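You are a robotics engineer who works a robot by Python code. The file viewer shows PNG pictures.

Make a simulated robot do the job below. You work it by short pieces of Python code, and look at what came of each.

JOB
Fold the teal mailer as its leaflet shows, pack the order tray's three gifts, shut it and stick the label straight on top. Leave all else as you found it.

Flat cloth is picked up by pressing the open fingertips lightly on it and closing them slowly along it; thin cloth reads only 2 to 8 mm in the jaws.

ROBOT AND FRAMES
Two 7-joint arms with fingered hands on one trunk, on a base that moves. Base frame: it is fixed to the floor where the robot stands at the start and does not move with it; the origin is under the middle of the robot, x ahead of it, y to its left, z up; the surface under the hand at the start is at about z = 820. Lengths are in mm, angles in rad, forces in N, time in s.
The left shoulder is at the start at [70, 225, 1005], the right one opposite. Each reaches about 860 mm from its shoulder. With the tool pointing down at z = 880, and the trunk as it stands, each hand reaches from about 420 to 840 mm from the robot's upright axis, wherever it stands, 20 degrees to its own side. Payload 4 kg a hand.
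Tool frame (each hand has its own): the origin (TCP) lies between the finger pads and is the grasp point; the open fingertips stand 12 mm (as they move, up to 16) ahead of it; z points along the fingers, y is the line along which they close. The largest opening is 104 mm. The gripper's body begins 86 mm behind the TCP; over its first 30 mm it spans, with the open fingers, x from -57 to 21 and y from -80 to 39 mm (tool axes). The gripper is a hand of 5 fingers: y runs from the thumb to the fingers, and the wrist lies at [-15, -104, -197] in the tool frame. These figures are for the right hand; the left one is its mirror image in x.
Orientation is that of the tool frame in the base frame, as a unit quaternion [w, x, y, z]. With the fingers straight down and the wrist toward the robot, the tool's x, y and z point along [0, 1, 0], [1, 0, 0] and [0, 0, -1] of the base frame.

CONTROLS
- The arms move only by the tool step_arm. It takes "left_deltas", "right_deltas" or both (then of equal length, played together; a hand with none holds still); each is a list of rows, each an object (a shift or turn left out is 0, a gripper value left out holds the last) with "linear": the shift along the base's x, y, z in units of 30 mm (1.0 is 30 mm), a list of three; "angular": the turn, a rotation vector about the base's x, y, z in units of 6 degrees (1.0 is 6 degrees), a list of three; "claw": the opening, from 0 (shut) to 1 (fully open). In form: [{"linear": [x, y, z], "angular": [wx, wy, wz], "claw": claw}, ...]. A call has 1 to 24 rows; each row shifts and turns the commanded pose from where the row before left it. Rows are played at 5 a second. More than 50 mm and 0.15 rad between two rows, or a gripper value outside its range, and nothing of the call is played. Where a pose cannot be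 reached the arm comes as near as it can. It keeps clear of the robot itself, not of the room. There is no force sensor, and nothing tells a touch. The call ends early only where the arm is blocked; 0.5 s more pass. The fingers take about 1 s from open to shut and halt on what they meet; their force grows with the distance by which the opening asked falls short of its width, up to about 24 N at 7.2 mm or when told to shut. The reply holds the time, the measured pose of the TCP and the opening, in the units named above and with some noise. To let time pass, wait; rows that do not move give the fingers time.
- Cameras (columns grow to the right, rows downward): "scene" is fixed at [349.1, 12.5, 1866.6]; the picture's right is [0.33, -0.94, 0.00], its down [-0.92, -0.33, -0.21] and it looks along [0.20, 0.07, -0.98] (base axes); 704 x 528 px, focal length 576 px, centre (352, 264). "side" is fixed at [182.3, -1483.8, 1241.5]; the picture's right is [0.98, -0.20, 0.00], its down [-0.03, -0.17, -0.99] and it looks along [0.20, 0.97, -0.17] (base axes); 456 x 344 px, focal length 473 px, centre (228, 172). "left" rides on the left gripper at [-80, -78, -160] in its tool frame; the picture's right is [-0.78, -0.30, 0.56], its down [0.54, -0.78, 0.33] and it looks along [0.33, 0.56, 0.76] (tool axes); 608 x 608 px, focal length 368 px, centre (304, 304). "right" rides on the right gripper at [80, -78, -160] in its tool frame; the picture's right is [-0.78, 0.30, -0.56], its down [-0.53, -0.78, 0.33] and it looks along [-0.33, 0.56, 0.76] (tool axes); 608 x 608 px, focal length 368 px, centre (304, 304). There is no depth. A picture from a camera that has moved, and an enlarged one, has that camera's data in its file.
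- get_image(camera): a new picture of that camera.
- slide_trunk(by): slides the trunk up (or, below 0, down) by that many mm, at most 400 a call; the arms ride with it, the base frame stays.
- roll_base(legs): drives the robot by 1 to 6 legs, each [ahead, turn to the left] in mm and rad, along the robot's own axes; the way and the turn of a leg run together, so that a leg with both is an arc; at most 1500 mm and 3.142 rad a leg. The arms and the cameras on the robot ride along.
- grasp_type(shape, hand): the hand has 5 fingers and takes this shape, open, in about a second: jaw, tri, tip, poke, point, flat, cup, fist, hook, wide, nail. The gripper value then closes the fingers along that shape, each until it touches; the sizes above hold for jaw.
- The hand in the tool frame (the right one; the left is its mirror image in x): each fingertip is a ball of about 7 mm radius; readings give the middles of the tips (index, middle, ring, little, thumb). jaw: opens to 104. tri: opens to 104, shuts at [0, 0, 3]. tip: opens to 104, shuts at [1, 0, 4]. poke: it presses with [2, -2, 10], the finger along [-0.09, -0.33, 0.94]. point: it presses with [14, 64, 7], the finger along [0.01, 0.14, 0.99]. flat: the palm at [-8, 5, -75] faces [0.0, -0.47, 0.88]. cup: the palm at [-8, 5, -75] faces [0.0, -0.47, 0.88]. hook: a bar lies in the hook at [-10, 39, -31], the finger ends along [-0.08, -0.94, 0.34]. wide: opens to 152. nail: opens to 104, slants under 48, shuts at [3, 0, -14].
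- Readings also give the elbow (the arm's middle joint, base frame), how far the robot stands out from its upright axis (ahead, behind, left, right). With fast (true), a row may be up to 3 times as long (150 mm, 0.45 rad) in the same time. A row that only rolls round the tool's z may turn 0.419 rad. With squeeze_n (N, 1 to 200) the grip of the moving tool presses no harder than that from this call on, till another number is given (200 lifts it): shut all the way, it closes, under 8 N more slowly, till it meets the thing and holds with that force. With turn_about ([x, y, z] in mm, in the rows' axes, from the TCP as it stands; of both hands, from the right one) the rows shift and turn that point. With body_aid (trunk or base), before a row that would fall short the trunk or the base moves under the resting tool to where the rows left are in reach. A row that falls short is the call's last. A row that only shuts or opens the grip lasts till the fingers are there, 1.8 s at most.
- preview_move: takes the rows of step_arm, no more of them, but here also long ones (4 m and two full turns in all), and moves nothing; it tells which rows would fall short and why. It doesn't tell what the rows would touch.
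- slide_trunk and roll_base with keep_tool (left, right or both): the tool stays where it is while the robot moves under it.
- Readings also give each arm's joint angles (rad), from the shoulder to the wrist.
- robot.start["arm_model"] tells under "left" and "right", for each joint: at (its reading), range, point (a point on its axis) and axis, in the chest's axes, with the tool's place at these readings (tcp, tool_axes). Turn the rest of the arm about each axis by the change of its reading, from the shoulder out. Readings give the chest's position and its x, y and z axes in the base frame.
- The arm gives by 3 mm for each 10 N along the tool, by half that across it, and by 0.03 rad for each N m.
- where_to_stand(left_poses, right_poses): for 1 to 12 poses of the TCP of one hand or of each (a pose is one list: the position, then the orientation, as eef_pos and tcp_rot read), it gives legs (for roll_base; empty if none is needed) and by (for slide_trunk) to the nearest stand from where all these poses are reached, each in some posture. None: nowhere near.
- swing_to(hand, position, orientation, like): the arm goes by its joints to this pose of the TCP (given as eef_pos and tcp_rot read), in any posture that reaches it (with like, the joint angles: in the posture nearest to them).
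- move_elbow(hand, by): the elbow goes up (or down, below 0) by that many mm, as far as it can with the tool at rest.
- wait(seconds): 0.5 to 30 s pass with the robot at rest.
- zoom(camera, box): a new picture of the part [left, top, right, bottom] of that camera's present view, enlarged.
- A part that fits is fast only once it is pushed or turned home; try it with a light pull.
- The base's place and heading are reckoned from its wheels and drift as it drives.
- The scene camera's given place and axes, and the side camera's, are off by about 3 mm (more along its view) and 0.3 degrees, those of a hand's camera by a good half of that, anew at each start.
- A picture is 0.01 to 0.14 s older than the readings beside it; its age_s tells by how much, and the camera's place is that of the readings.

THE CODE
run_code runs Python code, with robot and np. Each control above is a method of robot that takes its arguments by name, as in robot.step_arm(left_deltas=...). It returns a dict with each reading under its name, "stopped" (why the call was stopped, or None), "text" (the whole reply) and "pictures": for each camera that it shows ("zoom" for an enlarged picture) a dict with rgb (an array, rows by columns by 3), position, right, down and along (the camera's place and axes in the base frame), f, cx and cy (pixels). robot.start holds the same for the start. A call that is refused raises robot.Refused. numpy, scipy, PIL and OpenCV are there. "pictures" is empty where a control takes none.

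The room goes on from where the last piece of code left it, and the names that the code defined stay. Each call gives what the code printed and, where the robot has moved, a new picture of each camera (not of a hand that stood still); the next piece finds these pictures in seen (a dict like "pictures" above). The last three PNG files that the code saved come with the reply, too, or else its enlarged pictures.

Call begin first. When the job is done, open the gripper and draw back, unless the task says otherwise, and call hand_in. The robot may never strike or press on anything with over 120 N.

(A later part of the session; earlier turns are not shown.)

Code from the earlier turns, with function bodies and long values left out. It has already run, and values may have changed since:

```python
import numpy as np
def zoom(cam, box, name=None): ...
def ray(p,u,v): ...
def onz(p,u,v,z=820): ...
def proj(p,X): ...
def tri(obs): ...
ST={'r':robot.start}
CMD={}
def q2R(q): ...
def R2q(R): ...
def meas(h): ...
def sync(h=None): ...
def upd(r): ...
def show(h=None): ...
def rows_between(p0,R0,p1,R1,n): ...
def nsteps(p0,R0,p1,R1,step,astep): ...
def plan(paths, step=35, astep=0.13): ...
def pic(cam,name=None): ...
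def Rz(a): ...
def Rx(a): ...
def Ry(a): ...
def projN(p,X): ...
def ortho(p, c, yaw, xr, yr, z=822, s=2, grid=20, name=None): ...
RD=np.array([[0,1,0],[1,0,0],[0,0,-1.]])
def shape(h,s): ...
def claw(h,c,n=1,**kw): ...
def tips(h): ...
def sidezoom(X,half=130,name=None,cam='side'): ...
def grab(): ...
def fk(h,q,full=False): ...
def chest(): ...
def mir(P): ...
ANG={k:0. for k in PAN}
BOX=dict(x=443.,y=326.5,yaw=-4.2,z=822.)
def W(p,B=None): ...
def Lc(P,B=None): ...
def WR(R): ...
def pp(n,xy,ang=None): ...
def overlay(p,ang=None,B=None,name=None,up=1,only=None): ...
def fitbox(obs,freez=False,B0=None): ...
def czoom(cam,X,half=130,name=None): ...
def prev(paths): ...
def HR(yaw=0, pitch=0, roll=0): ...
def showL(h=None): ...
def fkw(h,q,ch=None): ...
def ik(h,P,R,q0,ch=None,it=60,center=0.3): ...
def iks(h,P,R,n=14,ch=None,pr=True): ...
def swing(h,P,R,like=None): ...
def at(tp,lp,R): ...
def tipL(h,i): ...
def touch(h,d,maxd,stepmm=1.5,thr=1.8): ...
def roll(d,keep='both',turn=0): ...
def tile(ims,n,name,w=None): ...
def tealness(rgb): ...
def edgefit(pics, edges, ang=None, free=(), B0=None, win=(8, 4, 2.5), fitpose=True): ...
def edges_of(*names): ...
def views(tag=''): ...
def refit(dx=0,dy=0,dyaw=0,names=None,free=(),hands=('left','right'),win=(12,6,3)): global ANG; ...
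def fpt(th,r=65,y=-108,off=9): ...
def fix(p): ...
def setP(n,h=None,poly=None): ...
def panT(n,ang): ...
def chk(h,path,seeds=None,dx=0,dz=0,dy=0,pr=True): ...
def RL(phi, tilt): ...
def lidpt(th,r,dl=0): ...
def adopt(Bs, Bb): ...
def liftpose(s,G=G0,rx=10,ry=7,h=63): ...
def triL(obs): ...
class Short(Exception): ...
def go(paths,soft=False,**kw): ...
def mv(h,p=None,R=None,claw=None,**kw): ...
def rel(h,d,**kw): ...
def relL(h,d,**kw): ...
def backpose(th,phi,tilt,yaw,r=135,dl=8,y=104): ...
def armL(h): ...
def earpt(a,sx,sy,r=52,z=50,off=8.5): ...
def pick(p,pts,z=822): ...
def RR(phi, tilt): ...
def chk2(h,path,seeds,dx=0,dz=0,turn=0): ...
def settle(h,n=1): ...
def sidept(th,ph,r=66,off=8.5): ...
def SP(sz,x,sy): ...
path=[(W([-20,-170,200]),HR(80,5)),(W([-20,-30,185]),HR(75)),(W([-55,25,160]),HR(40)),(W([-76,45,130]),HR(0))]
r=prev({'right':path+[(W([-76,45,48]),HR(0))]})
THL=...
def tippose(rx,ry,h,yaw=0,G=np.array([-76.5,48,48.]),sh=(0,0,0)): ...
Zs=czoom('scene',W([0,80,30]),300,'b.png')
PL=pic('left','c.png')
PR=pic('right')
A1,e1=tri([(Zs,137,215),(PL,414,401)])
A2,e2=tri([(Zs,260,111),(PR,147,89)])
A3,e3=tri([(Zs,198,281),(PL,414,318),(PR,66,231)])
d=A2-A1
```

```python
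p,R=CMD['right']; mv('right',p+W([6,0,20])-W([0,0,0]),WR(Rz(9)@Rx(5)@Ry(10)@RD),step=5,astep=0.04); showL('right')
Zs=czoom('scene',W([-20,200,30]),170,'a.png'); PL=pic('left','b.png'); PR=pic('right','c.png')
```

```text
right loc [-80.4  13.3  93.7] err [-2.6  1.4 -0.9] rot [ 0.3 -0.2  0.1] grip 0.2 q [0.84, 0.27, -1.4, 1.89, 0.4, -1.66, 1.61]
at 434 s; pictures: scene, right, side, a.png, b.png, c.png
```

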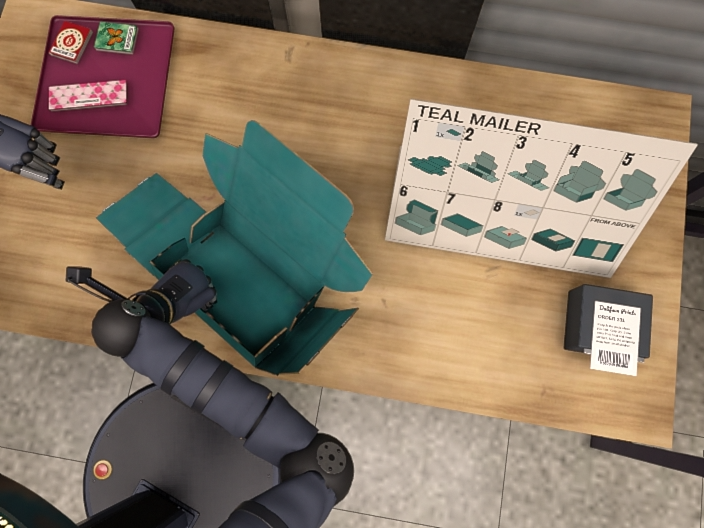

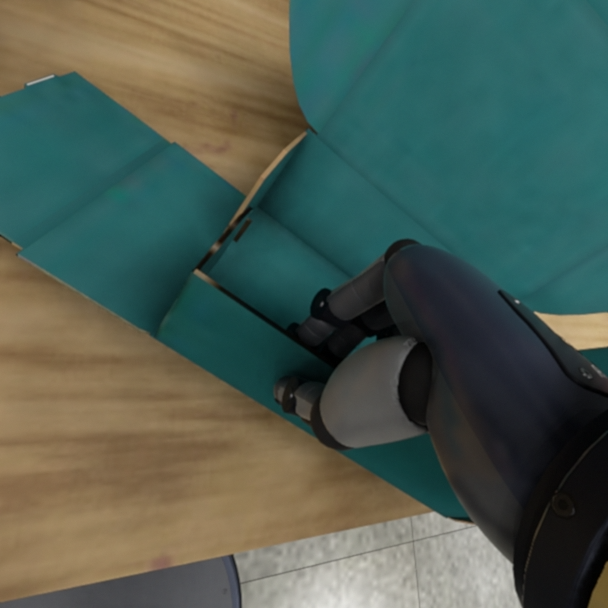

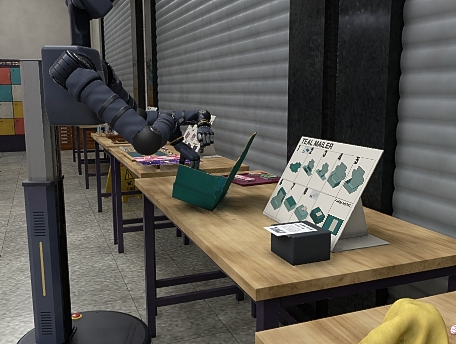

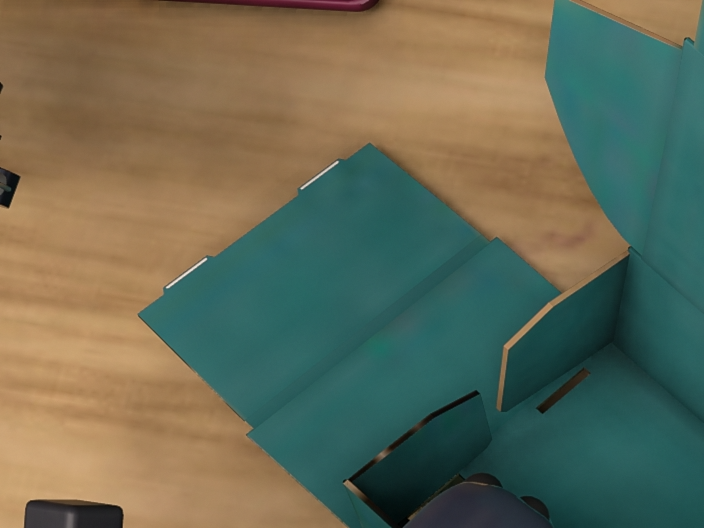

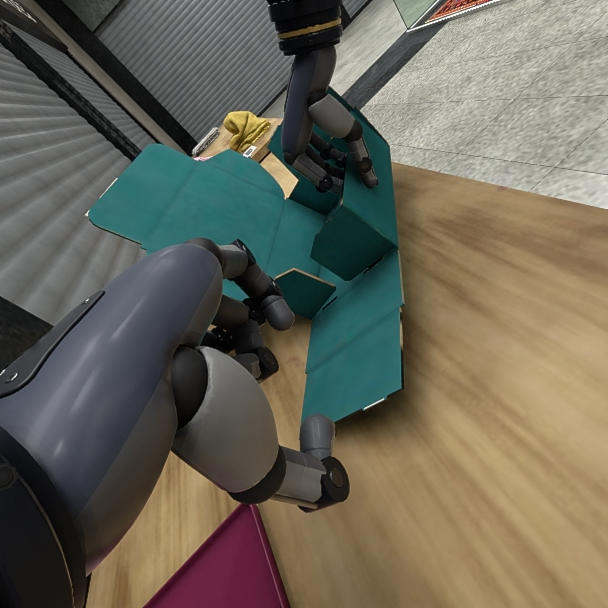

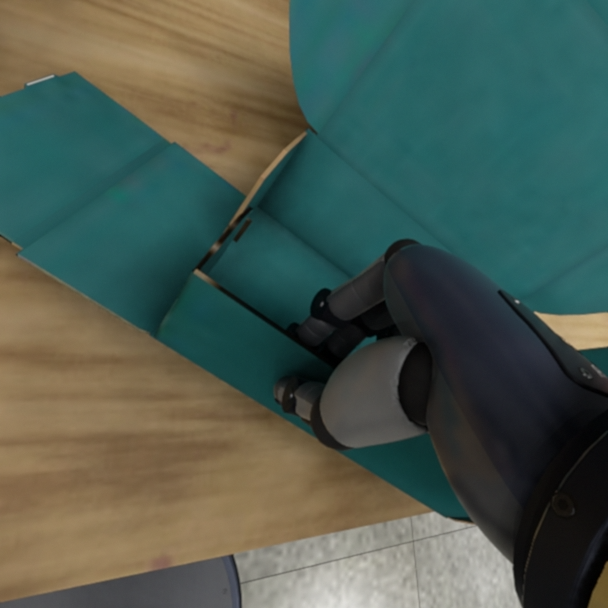

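```python
A1,e1=tri([(Zs,138,315),(PL,402,388)]); A2,e2=tri([(Zs,371,143),(PR,75,72)]); A3,e3=tri([(Zs,247,435),(PL,403,305),(PR,18,256)])
A1,A2,A3=Lc(A1),Lc(A2),Lc(A3); print(A1,e1,A2,e2,A3,e3)
e=(A2-A1)/np.linalg.norm(A2-A1); inw=np.array([e[1],-e[0],0]); inw/=np.linalg.norm(inw)
E=A1+e*24; print('edge pt',E,'inward',inw)
Rn=HR(-68,33)
pth=[(at(THL,E-inw*35+[0,0,40],Rn),Rn),(at(THL,[*(E-inw*28)[:2],18],Rn),Rn),(at(THL,[*(E+inw*9)[:2],18],Rn),Rn)]
for w in pth: print('index',Lc(w[0]+w[1]@tips('left')[0]),'IP',Lc(w[0]+w[1]@[0,-52,-19]),'cam',Lc(w[0]+w[1]@[-80,-78,-160]))
prev({'left':pth}); chk('left',pth,seeds=[ST['r']['left_joint angles']])
p,R=meas('right'); print('right cam',Lc(p+R@[80,-78,-160]))
```

```text
[-107.6  244.3   44.8] [1.3, 1.3] [ 26.8 257.1  -2.7] [1.1, 1.1] [-107.9  161.6   43.4] [1.5, 2.3, 2.6]
edge pt [-85.1 246.5  36.8] inward [ 0.1 -1.   0. ]
index [-70.1 233.7 110.4] IP [-95.8 301.3  69.2] cam [-206.9  362.7  173.3]
index [-69.5 226.7  51.6] IP [-95.2 294.3  10.4] cam [-206.3  355.8  114.5]
index [-66.  189.9  51.6] IP [-91.6 257.5  10.4] cam [-202.8  318.9  114.5]
every row is in reach
left fingertips at the last pose, as now bent (base frame): [[483.0, 475.0, 874.0], [496.0, 522.0, 883.0], [513.0, 527.0, 888.0], [525.0, 531.0, 892.0], [487.0, 527.0, 840.0]]
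left 0 0 margins [0.44, 0.42, 0.5] minelbow 216 [0.41, 0.61, -0.22, 1.08, 1.87, -1.57, -1.68] [0.37, 0.5, -0.23, 1.01, 1.78, -1.5, -1.78]
right cam [-139.1   68.4  271.5]
at 434 s; pictures: scene, side
```

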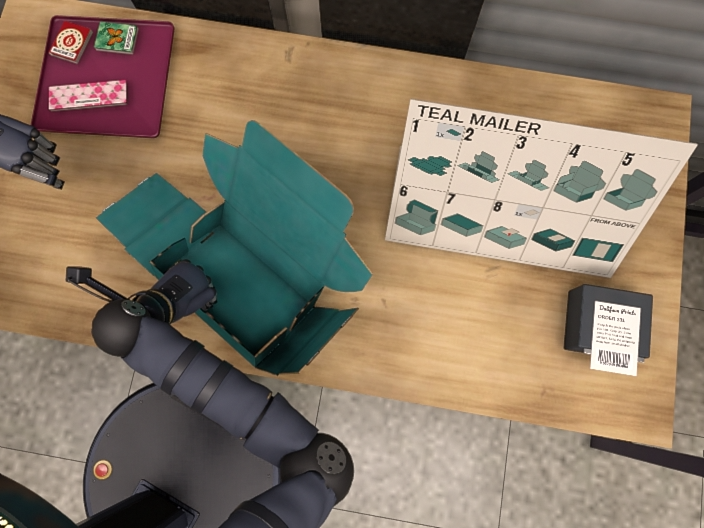

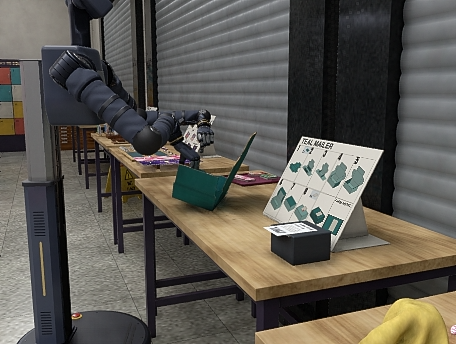

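```python
E=A1+e*30
pth=[(at(THL,E-inw*35+[0,0,50],Rn),Rn),(at(THL,[*(E-inw*28)[:2],19.5],Rn),Rn)]
go({'left':pth},step=20); settle('left'); print(tipL('left',4))
mv('left',at(THL,[*(E+inw*9)[:2],19],Rn),Rn,step=7); print(tipL('left',4),tipL('left',0)); showL('left')
a=pic('left')['rgb']
p0=Lc(CMD['right'][0])
go({'right':[(W(p0+[-12,-1,-22]),WR(Rz(6)@Rx(2)@Ry(5)@RD)),(W([p0[0]-20,p0[1]-2,49]),WR(Rz(5)@RD))]},step=6); showL()
b=pic('left')['rgb']; tile([a,b],2,'a.png'); czoom('scene',W([-20,60,30]),300,'b.png');
```

```text
[-81.6 276.2  19.3]
[-77.9 238.2  17.3] [-58.6 189.3  52. ]
left loc [-64.  206.9  23.1] err [ 1.8 -1.1 -0.7] rot [-0.  -0.1 -0. ] grip 48.6 q [0.43, 0.56, -0.4, 0.98, 1.92, -1.43, -1.81]
left loc [-63.7 206.9  22.7] err [ 2.  -1.1 -1.1] rot [-0.1 -0.1 -0. ] grip 48.5 q [0.43, 0.56, -0.4, 0.98, 1.92, -1.43, -1.81]
right loc [-100.3   10.3   49. ] err [-2.5  0.4  0. ] rot [ 0.1 -0.3  0.2] grip 0.2 q [0.78, 0.18, -1.58, 1.82, 0.14, -1.76, 1.76]
at 441 s; pictures: scene, right, left, side, a.png, b.png
```

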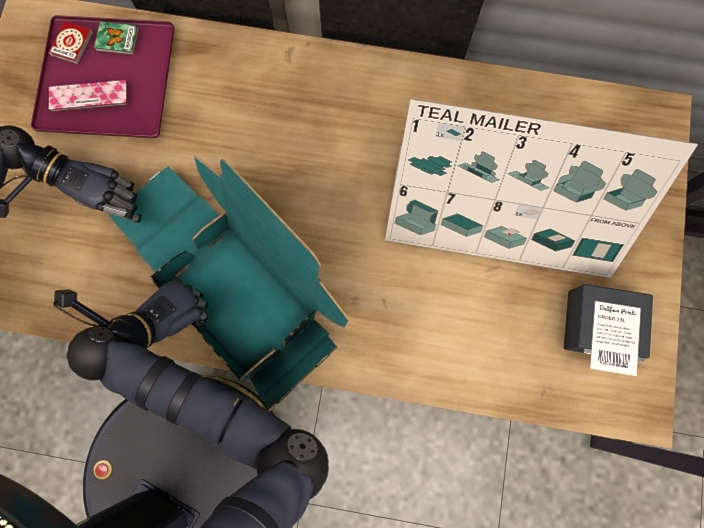

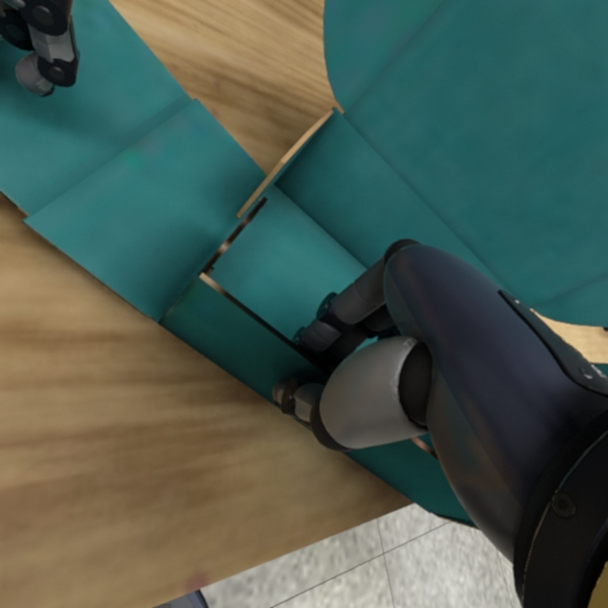

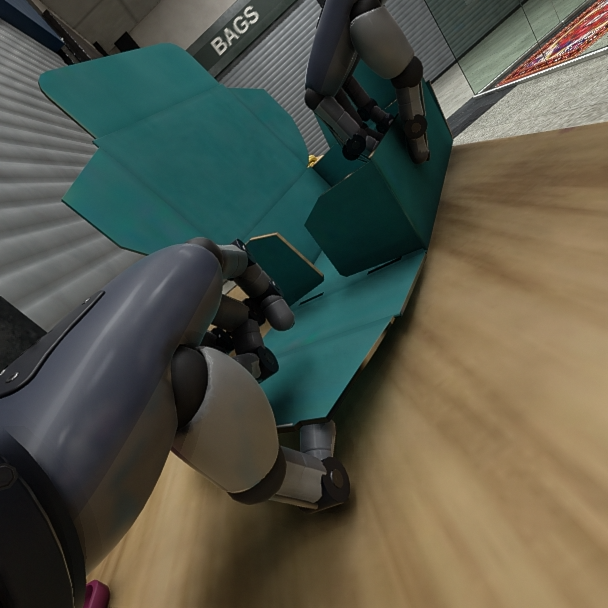

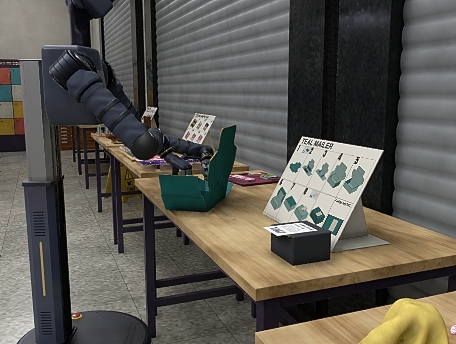

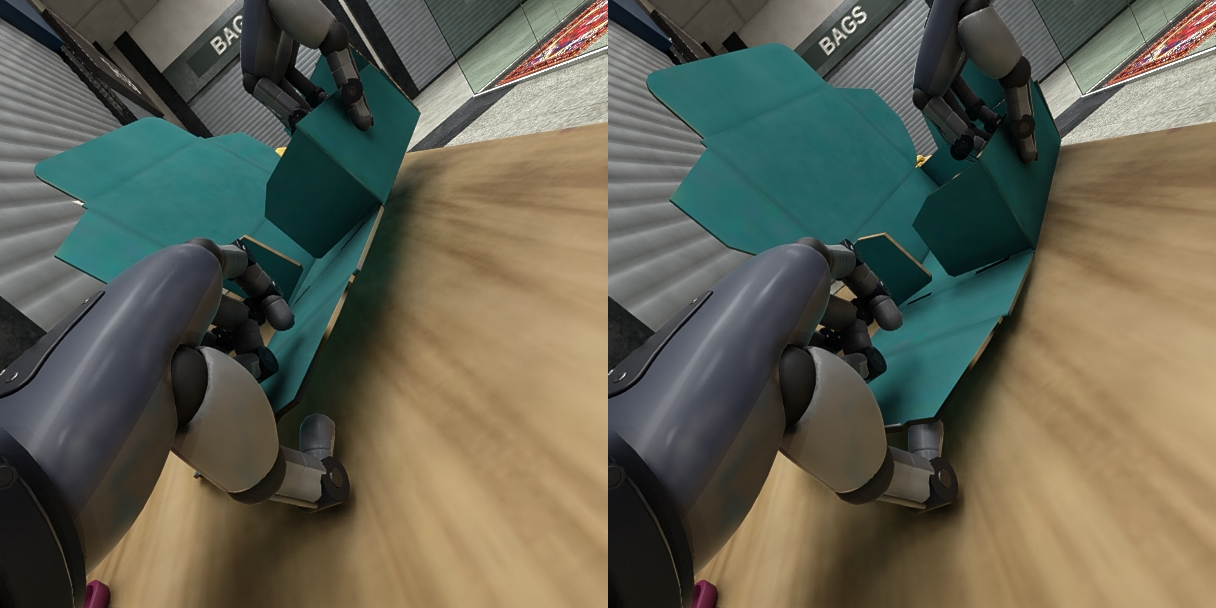

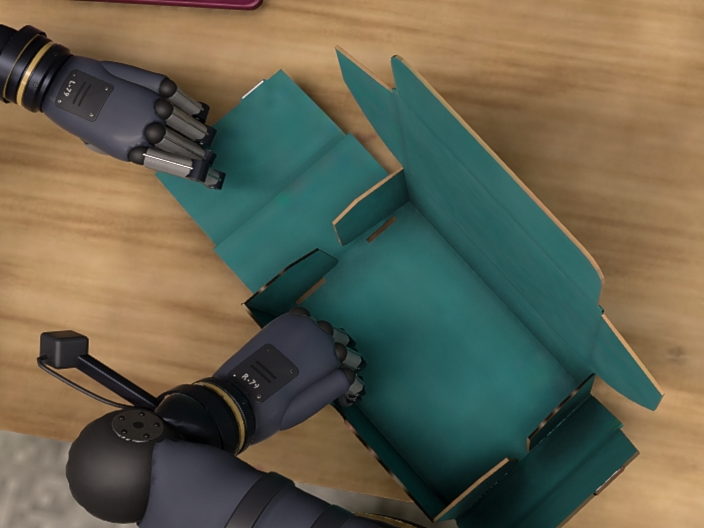

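```python
claw('right',1.0,squeeze_n=200)
go({'right':[(W([-88,-45,50]),HR(0)),(W([-85,-45,6]),HR(0))]},step=10); showL('right'); print(tips('right'))
relL('left',[12,-1,0],step=4)
ANG.update(oL=7,sL=3,iL=3)
Bs,Bb,A,Zs,ps=refit(-20,-34,0,names=['oL','iL','wR','tuck','wL','back'],free=('back',),hands=(),win=(14,8,4,3))
overlay(Zs,A,Bs,name='a.png',up=1.5); overlay(pic('right'),A,Bs,name='b.png',up=1.5); overlay(pic('left'),A,Bs,name='c.png',up=1.5);
```

```text
right loc [-86.8 -44.1  10.4] err [-1.8  0.9  4.4] rot [-0.3 -1.3  0. ] grip 96.1 q [0.7, 0.31, -1.6, 1.84, 0.05, -1.7, 1.84]
[[  5.5  55.4   4. ]
 [-11.4  58.1   3. ]
 [-28.5  60.2   0.4]
 [-41.8  56.8 -18.9]
 [  0.3 -60.3   0.6]]
n 159 rms 0.55 {'x': 419.72, 'y': 250.99, 'yaw': -26.56, 'z': 822.0} {'back': np.float64(80.4)}
at 452 s; pictures: scene, right, left, side, a.png, b.png, c.png
```

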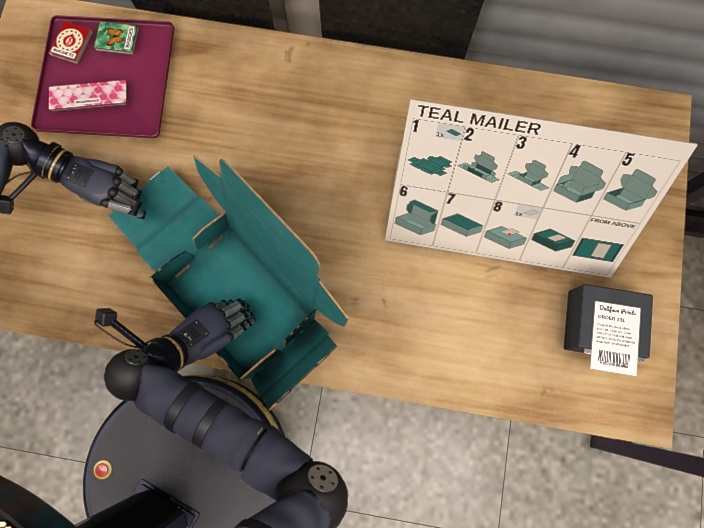

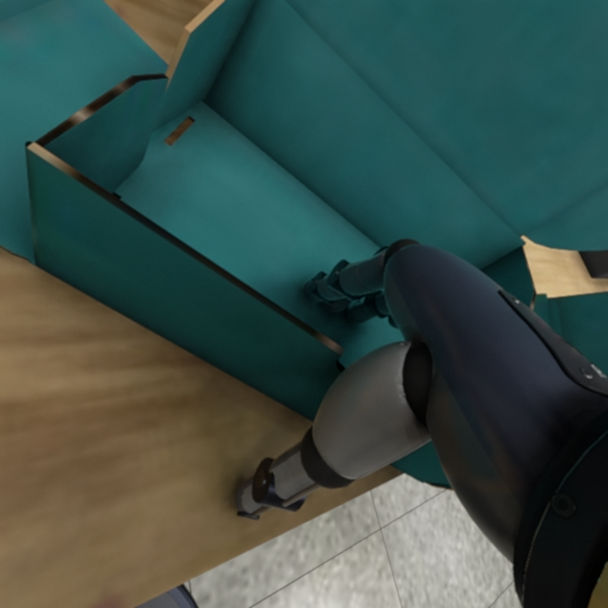

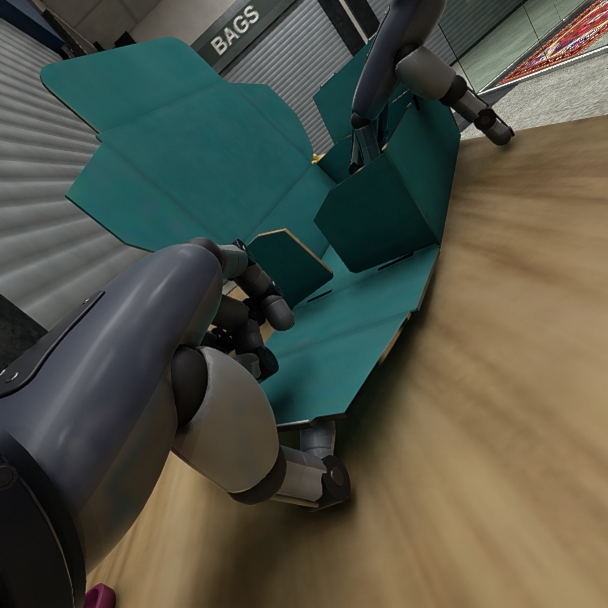

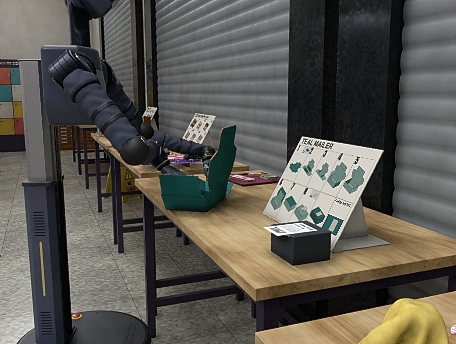

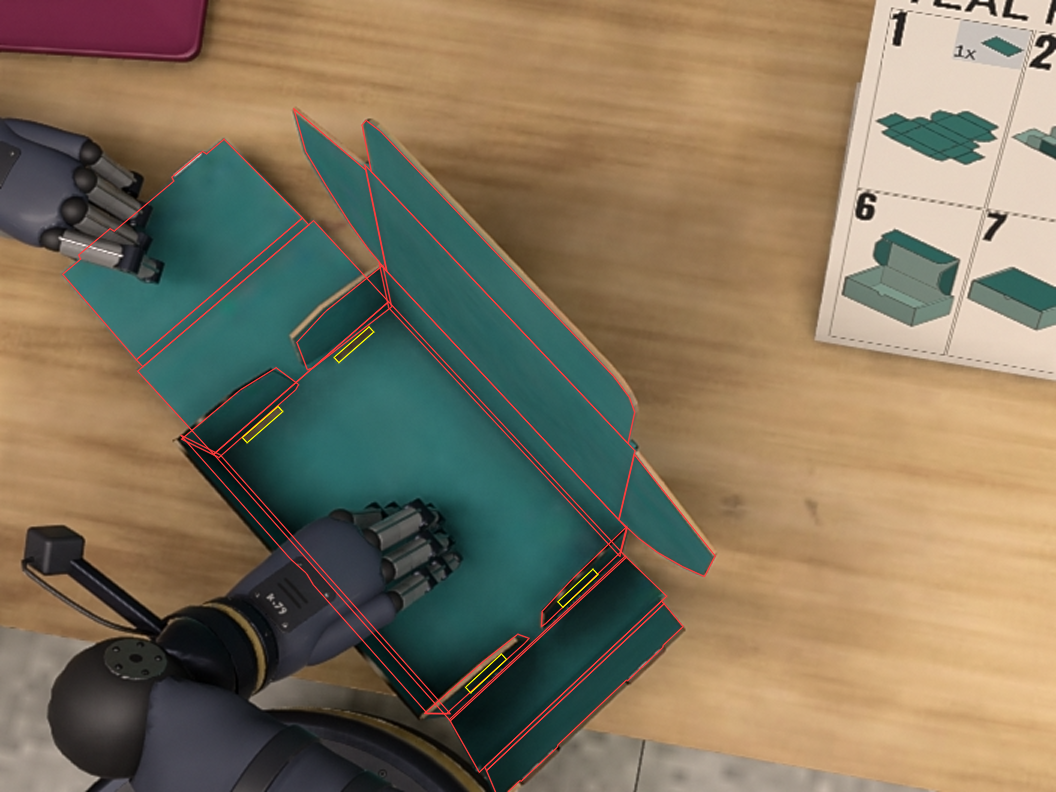

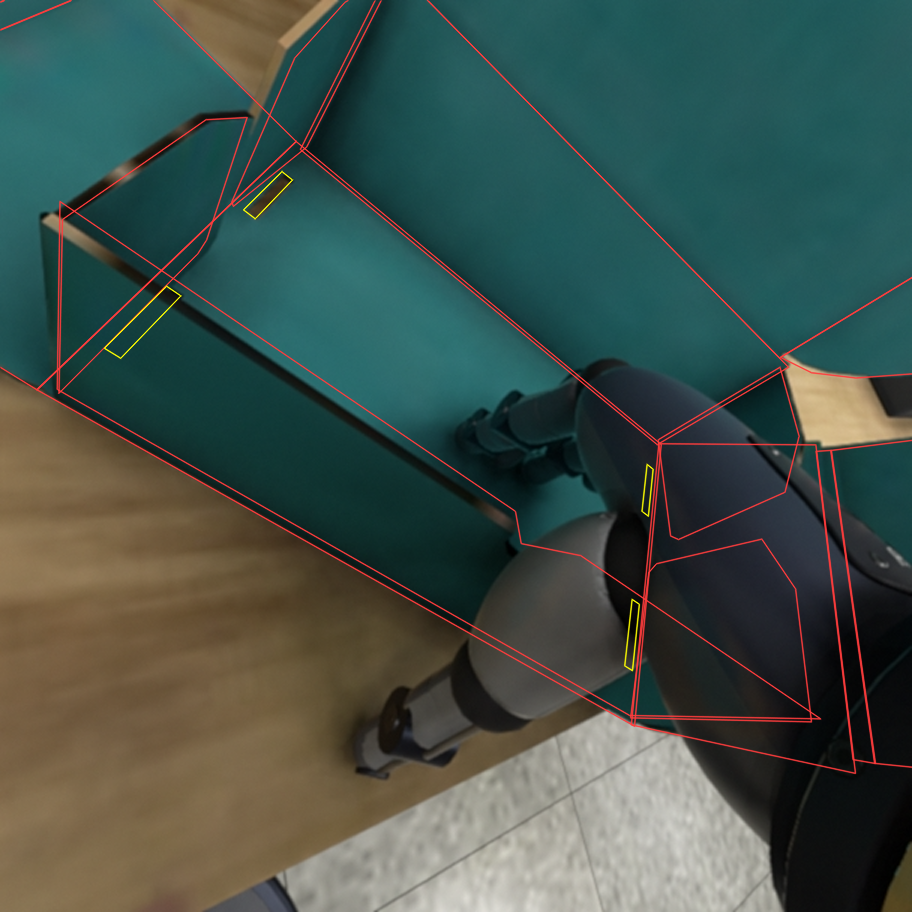

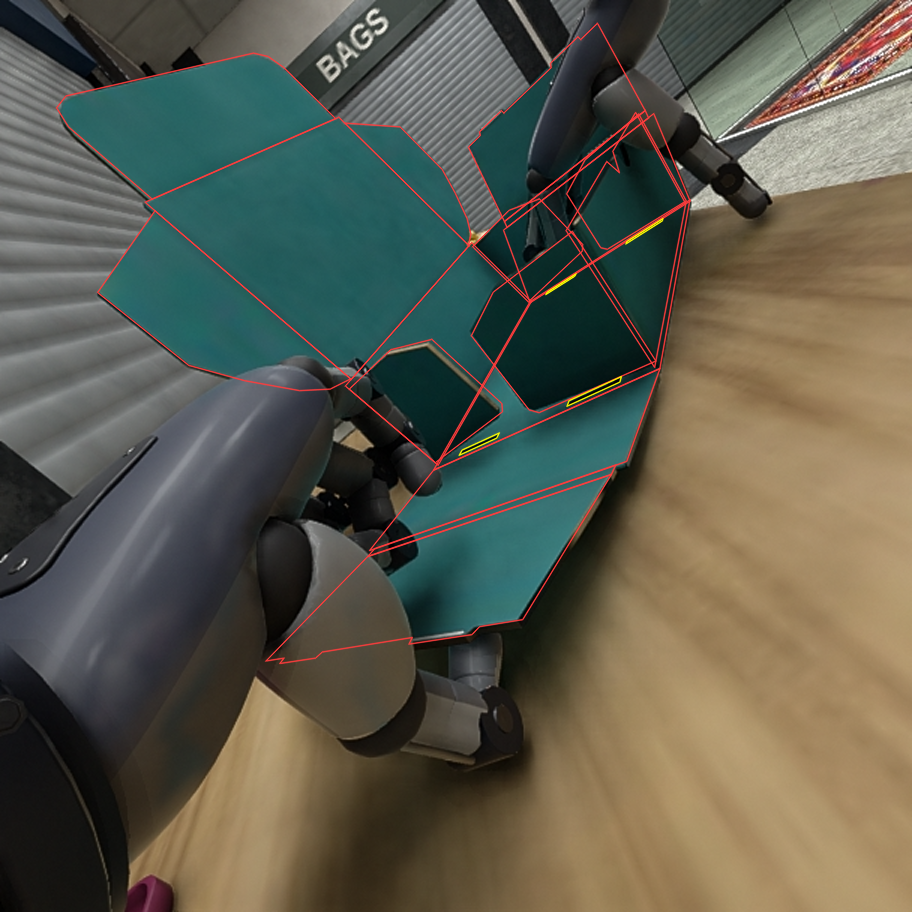

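```python
BOX.update(Bs); ANG.update(back=80.5,beL=86,front=87)
print(tipL('left',4))
Rn=HR(-72,30)
pth=[(at(THL,SP(sidept(t,min(t,30),r),x,1),Rn),Rn) for t,r,x in ((12,68,-38),(20,66,-35),(30,66,-30),(42,66,-26),(54,66,-22),(66,66,-18),(78,66,-15))]
pth2=[(at(THL,SP(sidept(90,p),-14,1),Rn),Rn) for p in (32,45)]
prev({'left':pth+pth2})
go({'left':pth[:3]},step=8); ANG.update(oL=30,sL=15,iL=15); a=overlay(pic('left')); showL('left')
go({'left':pth[3:]},step=9); ANG.update(oL=78); b=overlay(pic('left')); showL('left')
go({'left':pth2},step=8); ANG.update(oL=90,sL=22,iL=23); c=overlay(pic('left')); showL()
tile([a,b,c],3,'a.png'); overlay(pic('right'),name='b.png',up=1.5);
```

```text
[-47.9 276.1  18.4]
every row is in reach
left fingertips at the last pose, as now bent (base frame): [[436.0, 278.0, 981.0], [453.0, 323.0, 993.0], [469.0, 327.0, 998.0], [482.0, 329.0, 1003.0], [444.0, 332.0, 950.0]]
left loc [-18.8 198.1  93.3] err [0.5 0.7 0.3] rot [-0.4 -0.3 -0.1] grip 48.2 q [0.48, 0.56, -0.44, 1.25, 1.85, -1.4, -1.54]
left loc [ -3.6  93.7 143.2] err [ 0.7 -0.4  0.9] rot [-0.1 -0.2 -0.2] grip 48.0 q [0.48, 0.5, -0.54, 1.54, 1.73, -1.23, -1.24]
left loc [ -3.2  49.7 131.8] err [ 0.1 -0.   0.6] rot [-0.1 -0.2 -0.2] grip 48.4 q [0.46, 0.44, -0.59, 1.57, 1.66, -1.16, -1.2]
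right loc [-63.3  -5.9  10.5] err [-2.1  0.9  4.5] rot [-0.5 -1.4 -0.1] grip 97.8 q [0.7, 0.31, -1.6, 1.84, 0.05, -1.71, 1.84]
at 465 s; pictures: scene, left, side, a.png, b.png
```

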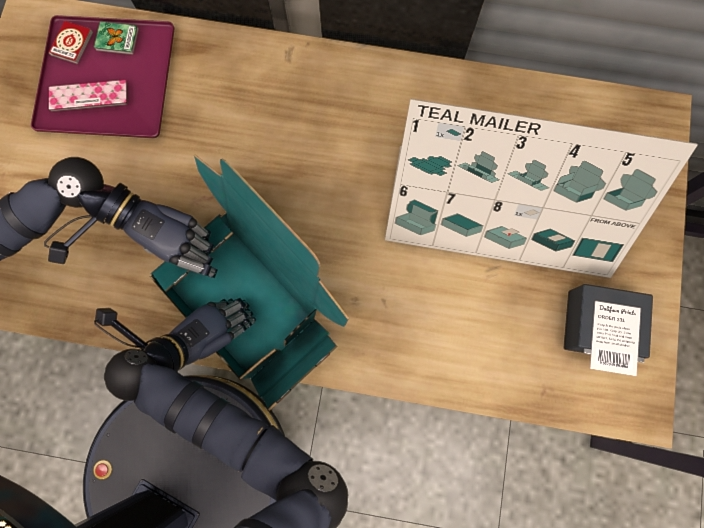

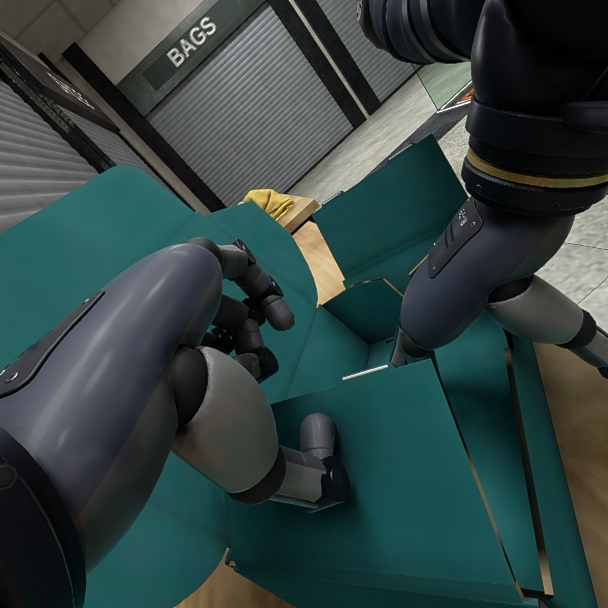

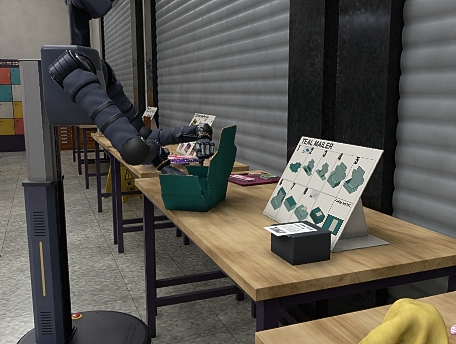

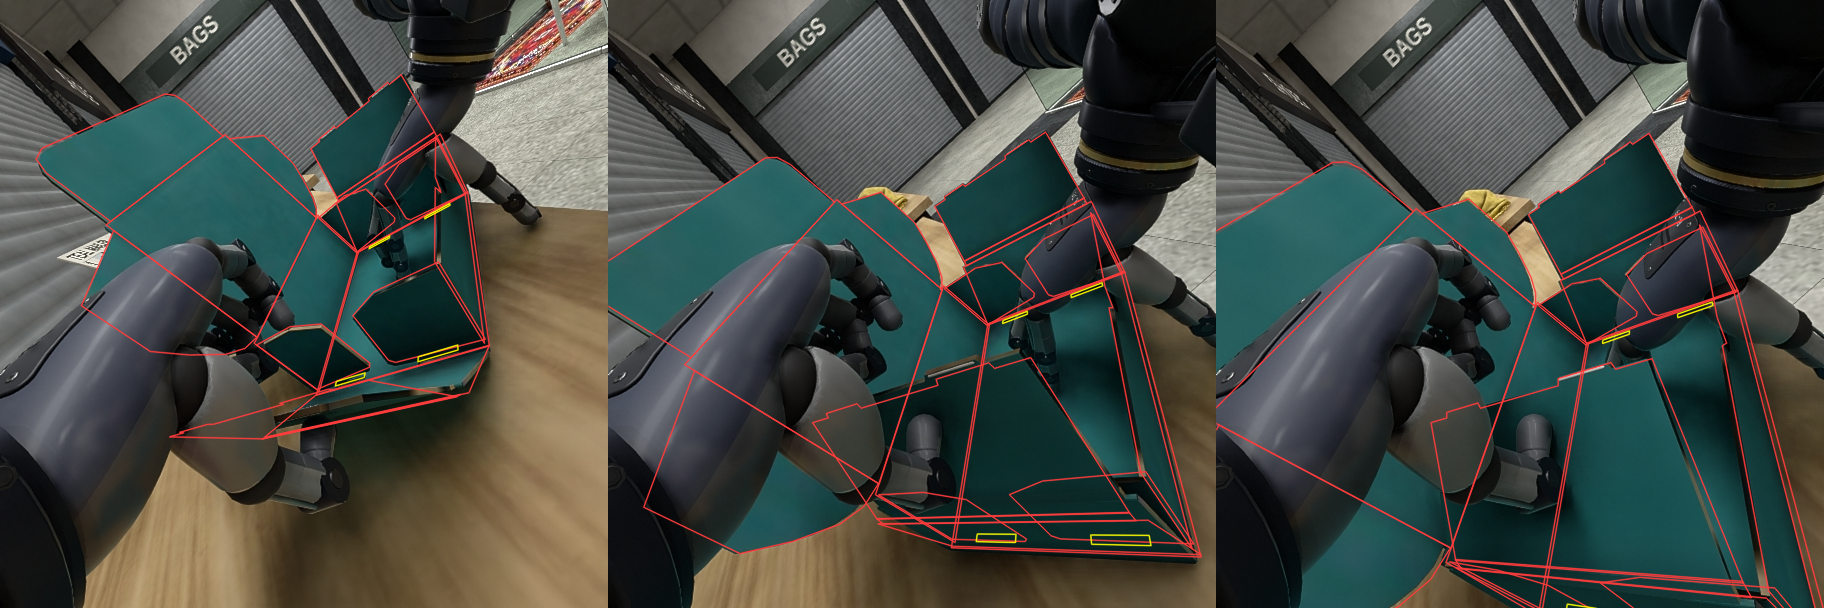

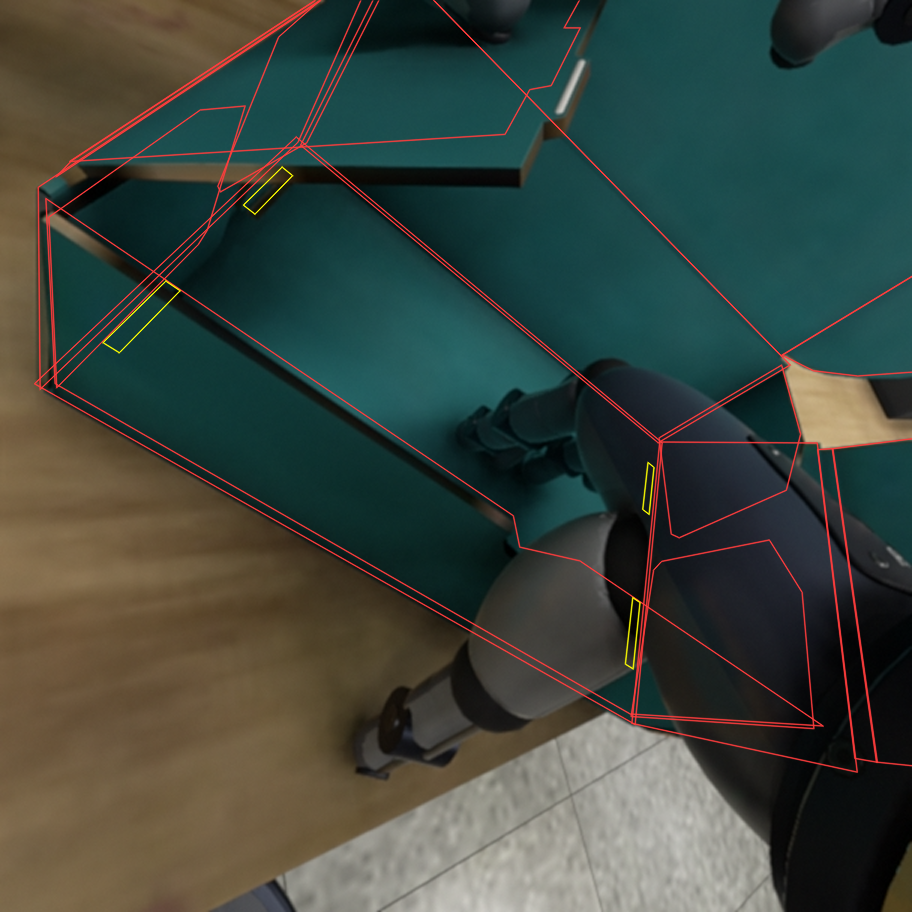

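```python
go({'left':[(at(THL,SP(sidept(t,p),-16,1),Rn),Rn) for t,p in ((86,30),(72,22),(60,10))]+[(at(THL,[-25,228,135],Rn),Rn),(at(THL,[-40,275,150],Rn),Rn)]},step=14)
shape('left','jaw'); claw('left',1.0)
def flapF(ph,r=55,th=90,off=8.5):
    t=np.radians(th); top=np.array([-77*np.cos(t),77*np.sin(t)-1.5])
    a=np.radians(th-90+ph/2); H=top+6.5*np.array([np.sin(a),np.cos(a)]); a=np.radians(th-90+ph)
    return H+r*np.array([np.sin(a),np.cos(a)])+off*np.array([-np.cos(a),np.sin(a)])
def jawpose(h,F,T=None,pitch=None,g=None,yaw=90,x=0):
    sy=1 if h=='left' else -1
    if T is not None: d=F-np.array(T); g=np.linalg.norm(d); pitch=np.degrees(np.arctan2(d[1],d[0]))
    R=HR(-sy*yaw,pitch); c=float(np.clip((g-15)/102,0,1))
    return (at([sy*11,g/2,3.5],SP(F,x,sy),R),R,c)
def rollpath(h):
    return [jawpose(h,np.array([-75.,125]),pitch=35,g=117,yaw=70),jawpose(h,flapF(22,th=55),pitch=38,g=117,yaw=72),jawpose(h,flapF(30,th=72),pitch=44,g=117,yaw=76),
            jawpose(h,flapF(35,th=88),pitch=48,g=112,yaw=82),jawpose(h,flapF(52),pitch=48,g=100,yaw=86),jawpose(h,flapF(70),T=(-11,45),yaw=88),jawpose(h,flapF(90),T=(-9,45)),
            jawpose(h,flapF(102),T=(-8,45)),jawpose(h,flapF(115),T=(-7.5,44)),jawpose(h,flapF(128),T=(-7.5,43)),jawpose(h,flapF(140,52),T=(-7.5,41)),jawpose(h,flapF(150,49),T=(-7.5,39)),jawpose(h,flapF(160,46),T=(-7.5,38)),jawpose(h,flapF(170,44),T=(-7.5,36)),jawpose(h,flapF(180,43),T=(-7.5,34))]
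pth=rollpath('left')
for w in pth: print(Lc(w[0]),round(w[2],2),'thumb',Lc(w[0]+w[1]@[0,-(15+102*w[2])/2,2.5]),'wrist',Lc(w[0]+w[1]@[15,-104,-197]),'cam',Lc(w[0]+w[1]@[-80,-78,-160]))
for dz in (0,-80): chk('left',pth,seeds=[ST['r']['left_joint angles']],dz=dz); chk('right',[CMD['right']],seeds=[ST['r']['right_joint angles']],dz=dz)
ANG.update(oL=55,sL=12,iL=12); overlay(pic('left'),name='a.png',up=1.5);
```

```text
left jaw [[-4.9, 56.1, 2.7], [9.3, 50.8, 3.6], [28.6, 52.3, 2.0], [43.0, 44.4, -14.1], [-1.8, -58.6, 1.7]] 94.1
[-27.4 239.7  94.3] 1.0 thumb [-43.3 283.3  58.7] wrist [-81.1 431.  196. ] cam [-155.8  358.6  180.6]
[-25.4 231.5  85.9] 1.0 thumb [-39.1 273.8  47.9] wrist [-73.9 429.4 177.1] cam [-150.9  358.9  164. ]
[-21.4 183.   95.7] 1.0 thumb [-31.2 222.2  53.2] wrist [-58.1 392.  165.1] cam [-139.5  326.   156.6]
[-16.5 137.8  93.2] 0.95 thumb [-21.4 173.   49.9] wrist [-31.7 353.7 147.7] cam [-119.5  296.1  142.3]
[-13.5 115.7  87.1] 0.83 thumb [-15.7 147.3  48.3] wrist [-13.6 332.3 141.6] cam [-105.2  280.8  136.2]
[-12.2 102.8  78.8] 0.73 thumb [-13.2 132.8  45.7] wrist [ -4.6 315.6 146. ] cam [-98.  267.8 138. ]
[-11.   98.1  69.8] 0.65 thumb [-11.  131.   45.8] wrist [  4.  291.5 180.2] cam [-91.  249.7 162.9]
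[-11.   96.7  63.9] 0.59 thumb [-11.  129.9  45.9] wrist [  4.  273.3 199.6] cam [-91.  234.3 176.8]
[-11.   96.8  57.1] 0.53 thumb [-11.  129.3  45. ] wrist [  4.  251.9 216.9] cam [-91.  216.6 188.7]
[-11.   98.5  50.6] 0.47 thumb [-11.  129.1  44. ] wrist [  4.  227.4 232.2] cam [-91.  196.8 199. ]
[-11.  102.4  45.7] 0.38 thumb [-11. 129.  42.] wrist [  4.  214.9 237.9] cam [-91.  187.3 202.1]
[-11.  106.2  42.5] 0.3 thumb [-11. 129.  40.] wrist [  4.  210.2 239.5] cam [-91.  184.2 202.5]
[-11.  110.   40.7] 0.22 thumb [-11. 129.  39.] wrist [  4.  205.1 242.1] cam [-91.  180.8 204. ]
[-11.  113.8  38.6] 0.15 thumb [-11.  128.9  37. ] wrist [  4.  205.9 241.4] cam [-91.  182.1 203. ]
[-11.  117.5  36.7] 0.07 thumb [-11.  128.9  35. ] wrist [  4.  208.2 240.2] cam [-91.  184.7 201.6]
left 0 0 margins [0.48, 0.42, 0.4, 0.35, 0.32, 0.35, 0.48, 0.57, 0.65, 0.71, 0.73, 0.74, 0.74, 0.74, 0.74] minelbow 219 [0.45, 0.54, -0.28, 1.13, 1.86, -1.53, -1.63] [0.81, 0.48, -1.1, 1.35, 1.47, -1.27, -1.26]
right 0 0 margins [0.45] minelbow 154 [0.09, 0.11, -0.9, 1.82, -0.47, -1.55, 1.17] [0.09, 0.11, -0.9, 1.82, -0.47, -1.55, 1.17]
left 0 -80 margins [0.5, 0.46, 0.45, 0.41, 0.39, 0.41, 0.5, 0.57, 0.63, 0.67, 0.68, 0.68, 0.69, 0.68, 0.68] minelbow 147 [0.48, 0.64, -0.28, 1.34, 1.94, -1.5, -1.42] [0.95, 0.56, -1.14, 1.52, 1.57, -1.32, -1.11]
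right 0 -80 margins [0.2] minelbow 80 [0.19, 0.1, -0.92, 2.01, -0.41, -1.81, 1.09] [0.19, 0.1, -0.92, 2.01, -0.41, -1.81, 1.09]
at 473 s; pictures: scene, left, side, a.png
```

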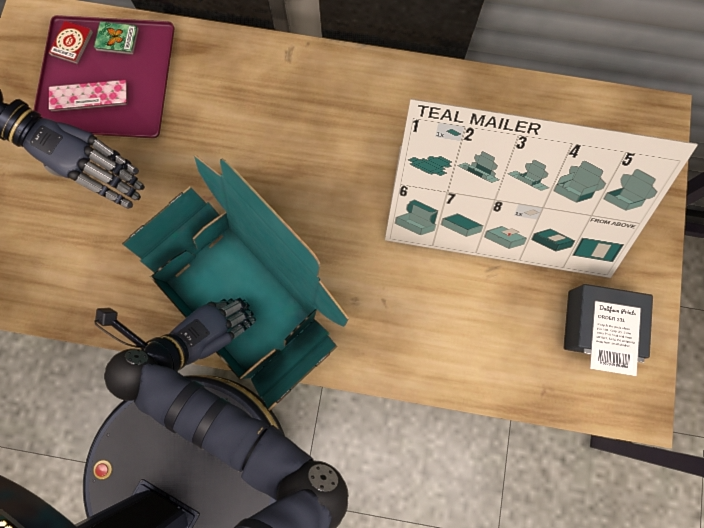

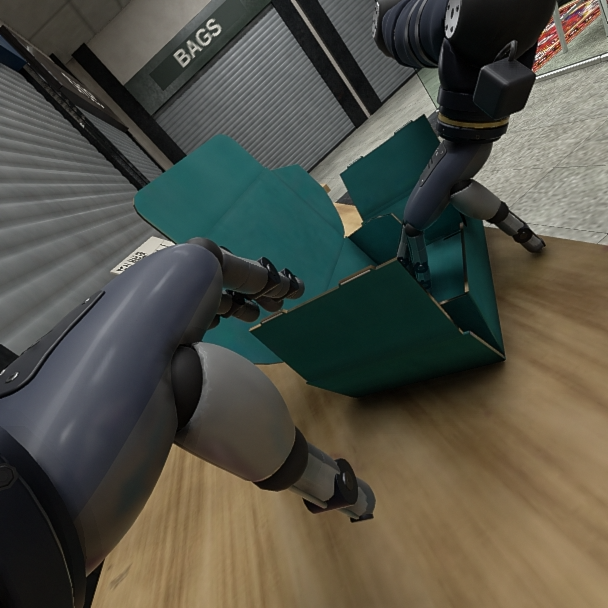

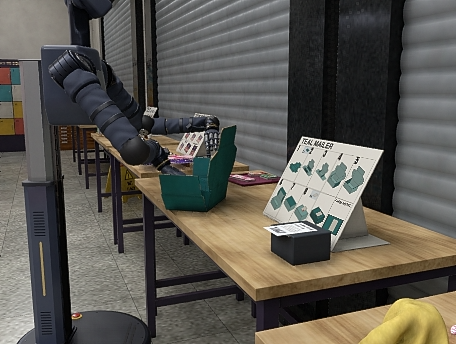

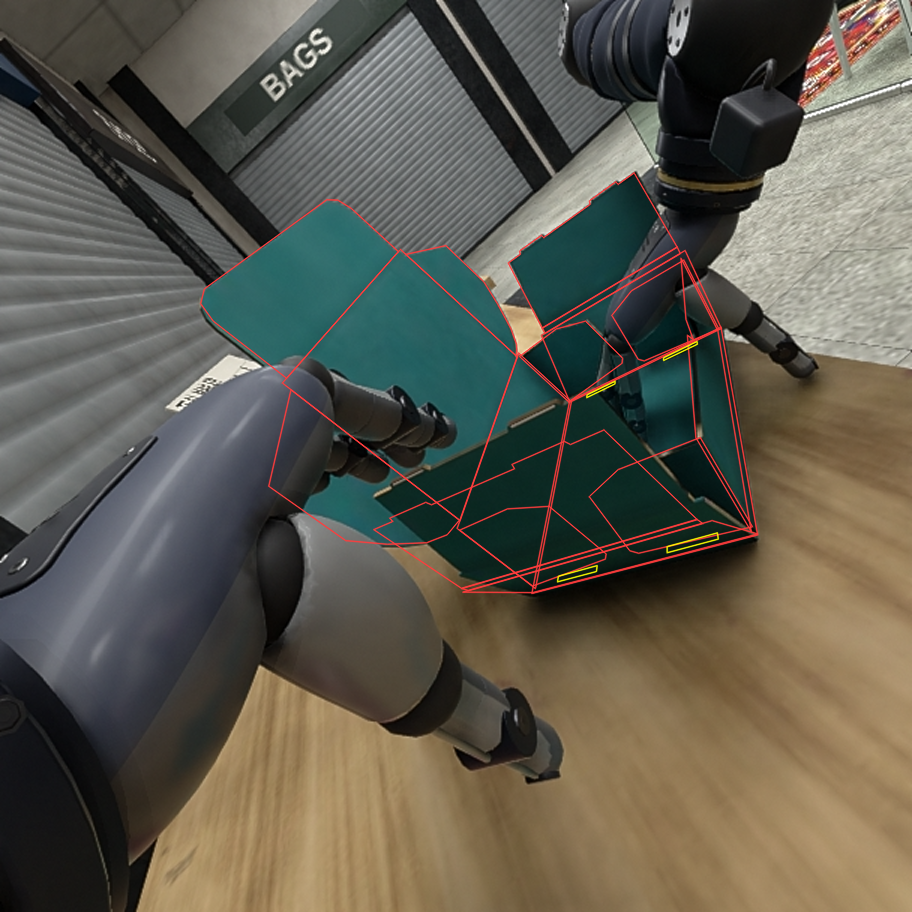

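```python
go({'left':pth[:1]},step=20)
go({'left':pth[1:5]},step=9); showL('left'); ANG.update(oL=90,sL=26,iL=26); a=overlay(pic('right'))
go({'left':pth[5:7]},step=8); showL(); print(tips('left')); ANG.update(sL=45,iL=45); b=overlay(pic('right'))
tile([a,b],2,'a.png'); pic('left','b.png'); czoom('scene',W([0,80,60]),170,'c.png');
```

```text
left loc [-15.9 116.6  88.1] err [-2.5  0.8  1. ] rot [-0.4 -0.1  0.2] grip 86.0 q [0.58, 0.33, -0.48, 0.89, 2.0, -1.66, -1.8]
left loc [-10.1 100.3  72. ] err [0.9 2.2 2.2] rot [ 0.2 -0.1  0.2] grip 48.7 q [0.61, 0.35, -0.6, 1.05, 1.8, -1.55, -1.68]
right loc [-62.2  -6.6  10.7] err [-1.   0.3  4.7] rot [-0.5 -1.5 -0.2] grip 97.4 q [0.7, 0.31, -1.6, 1.83, 0.05, -1.71, 1.84]
[[ -5.7  29.9   2.5]
 [ 10.7  31.2   3.3]
 [ 27.1  30.    0.6]
 [ 43.3  32.7 -11.1]
 [ -0.9 -31.9   2.8]]
at 483 s; pictures: scene, left, side, a.png, b.png, c.png
```

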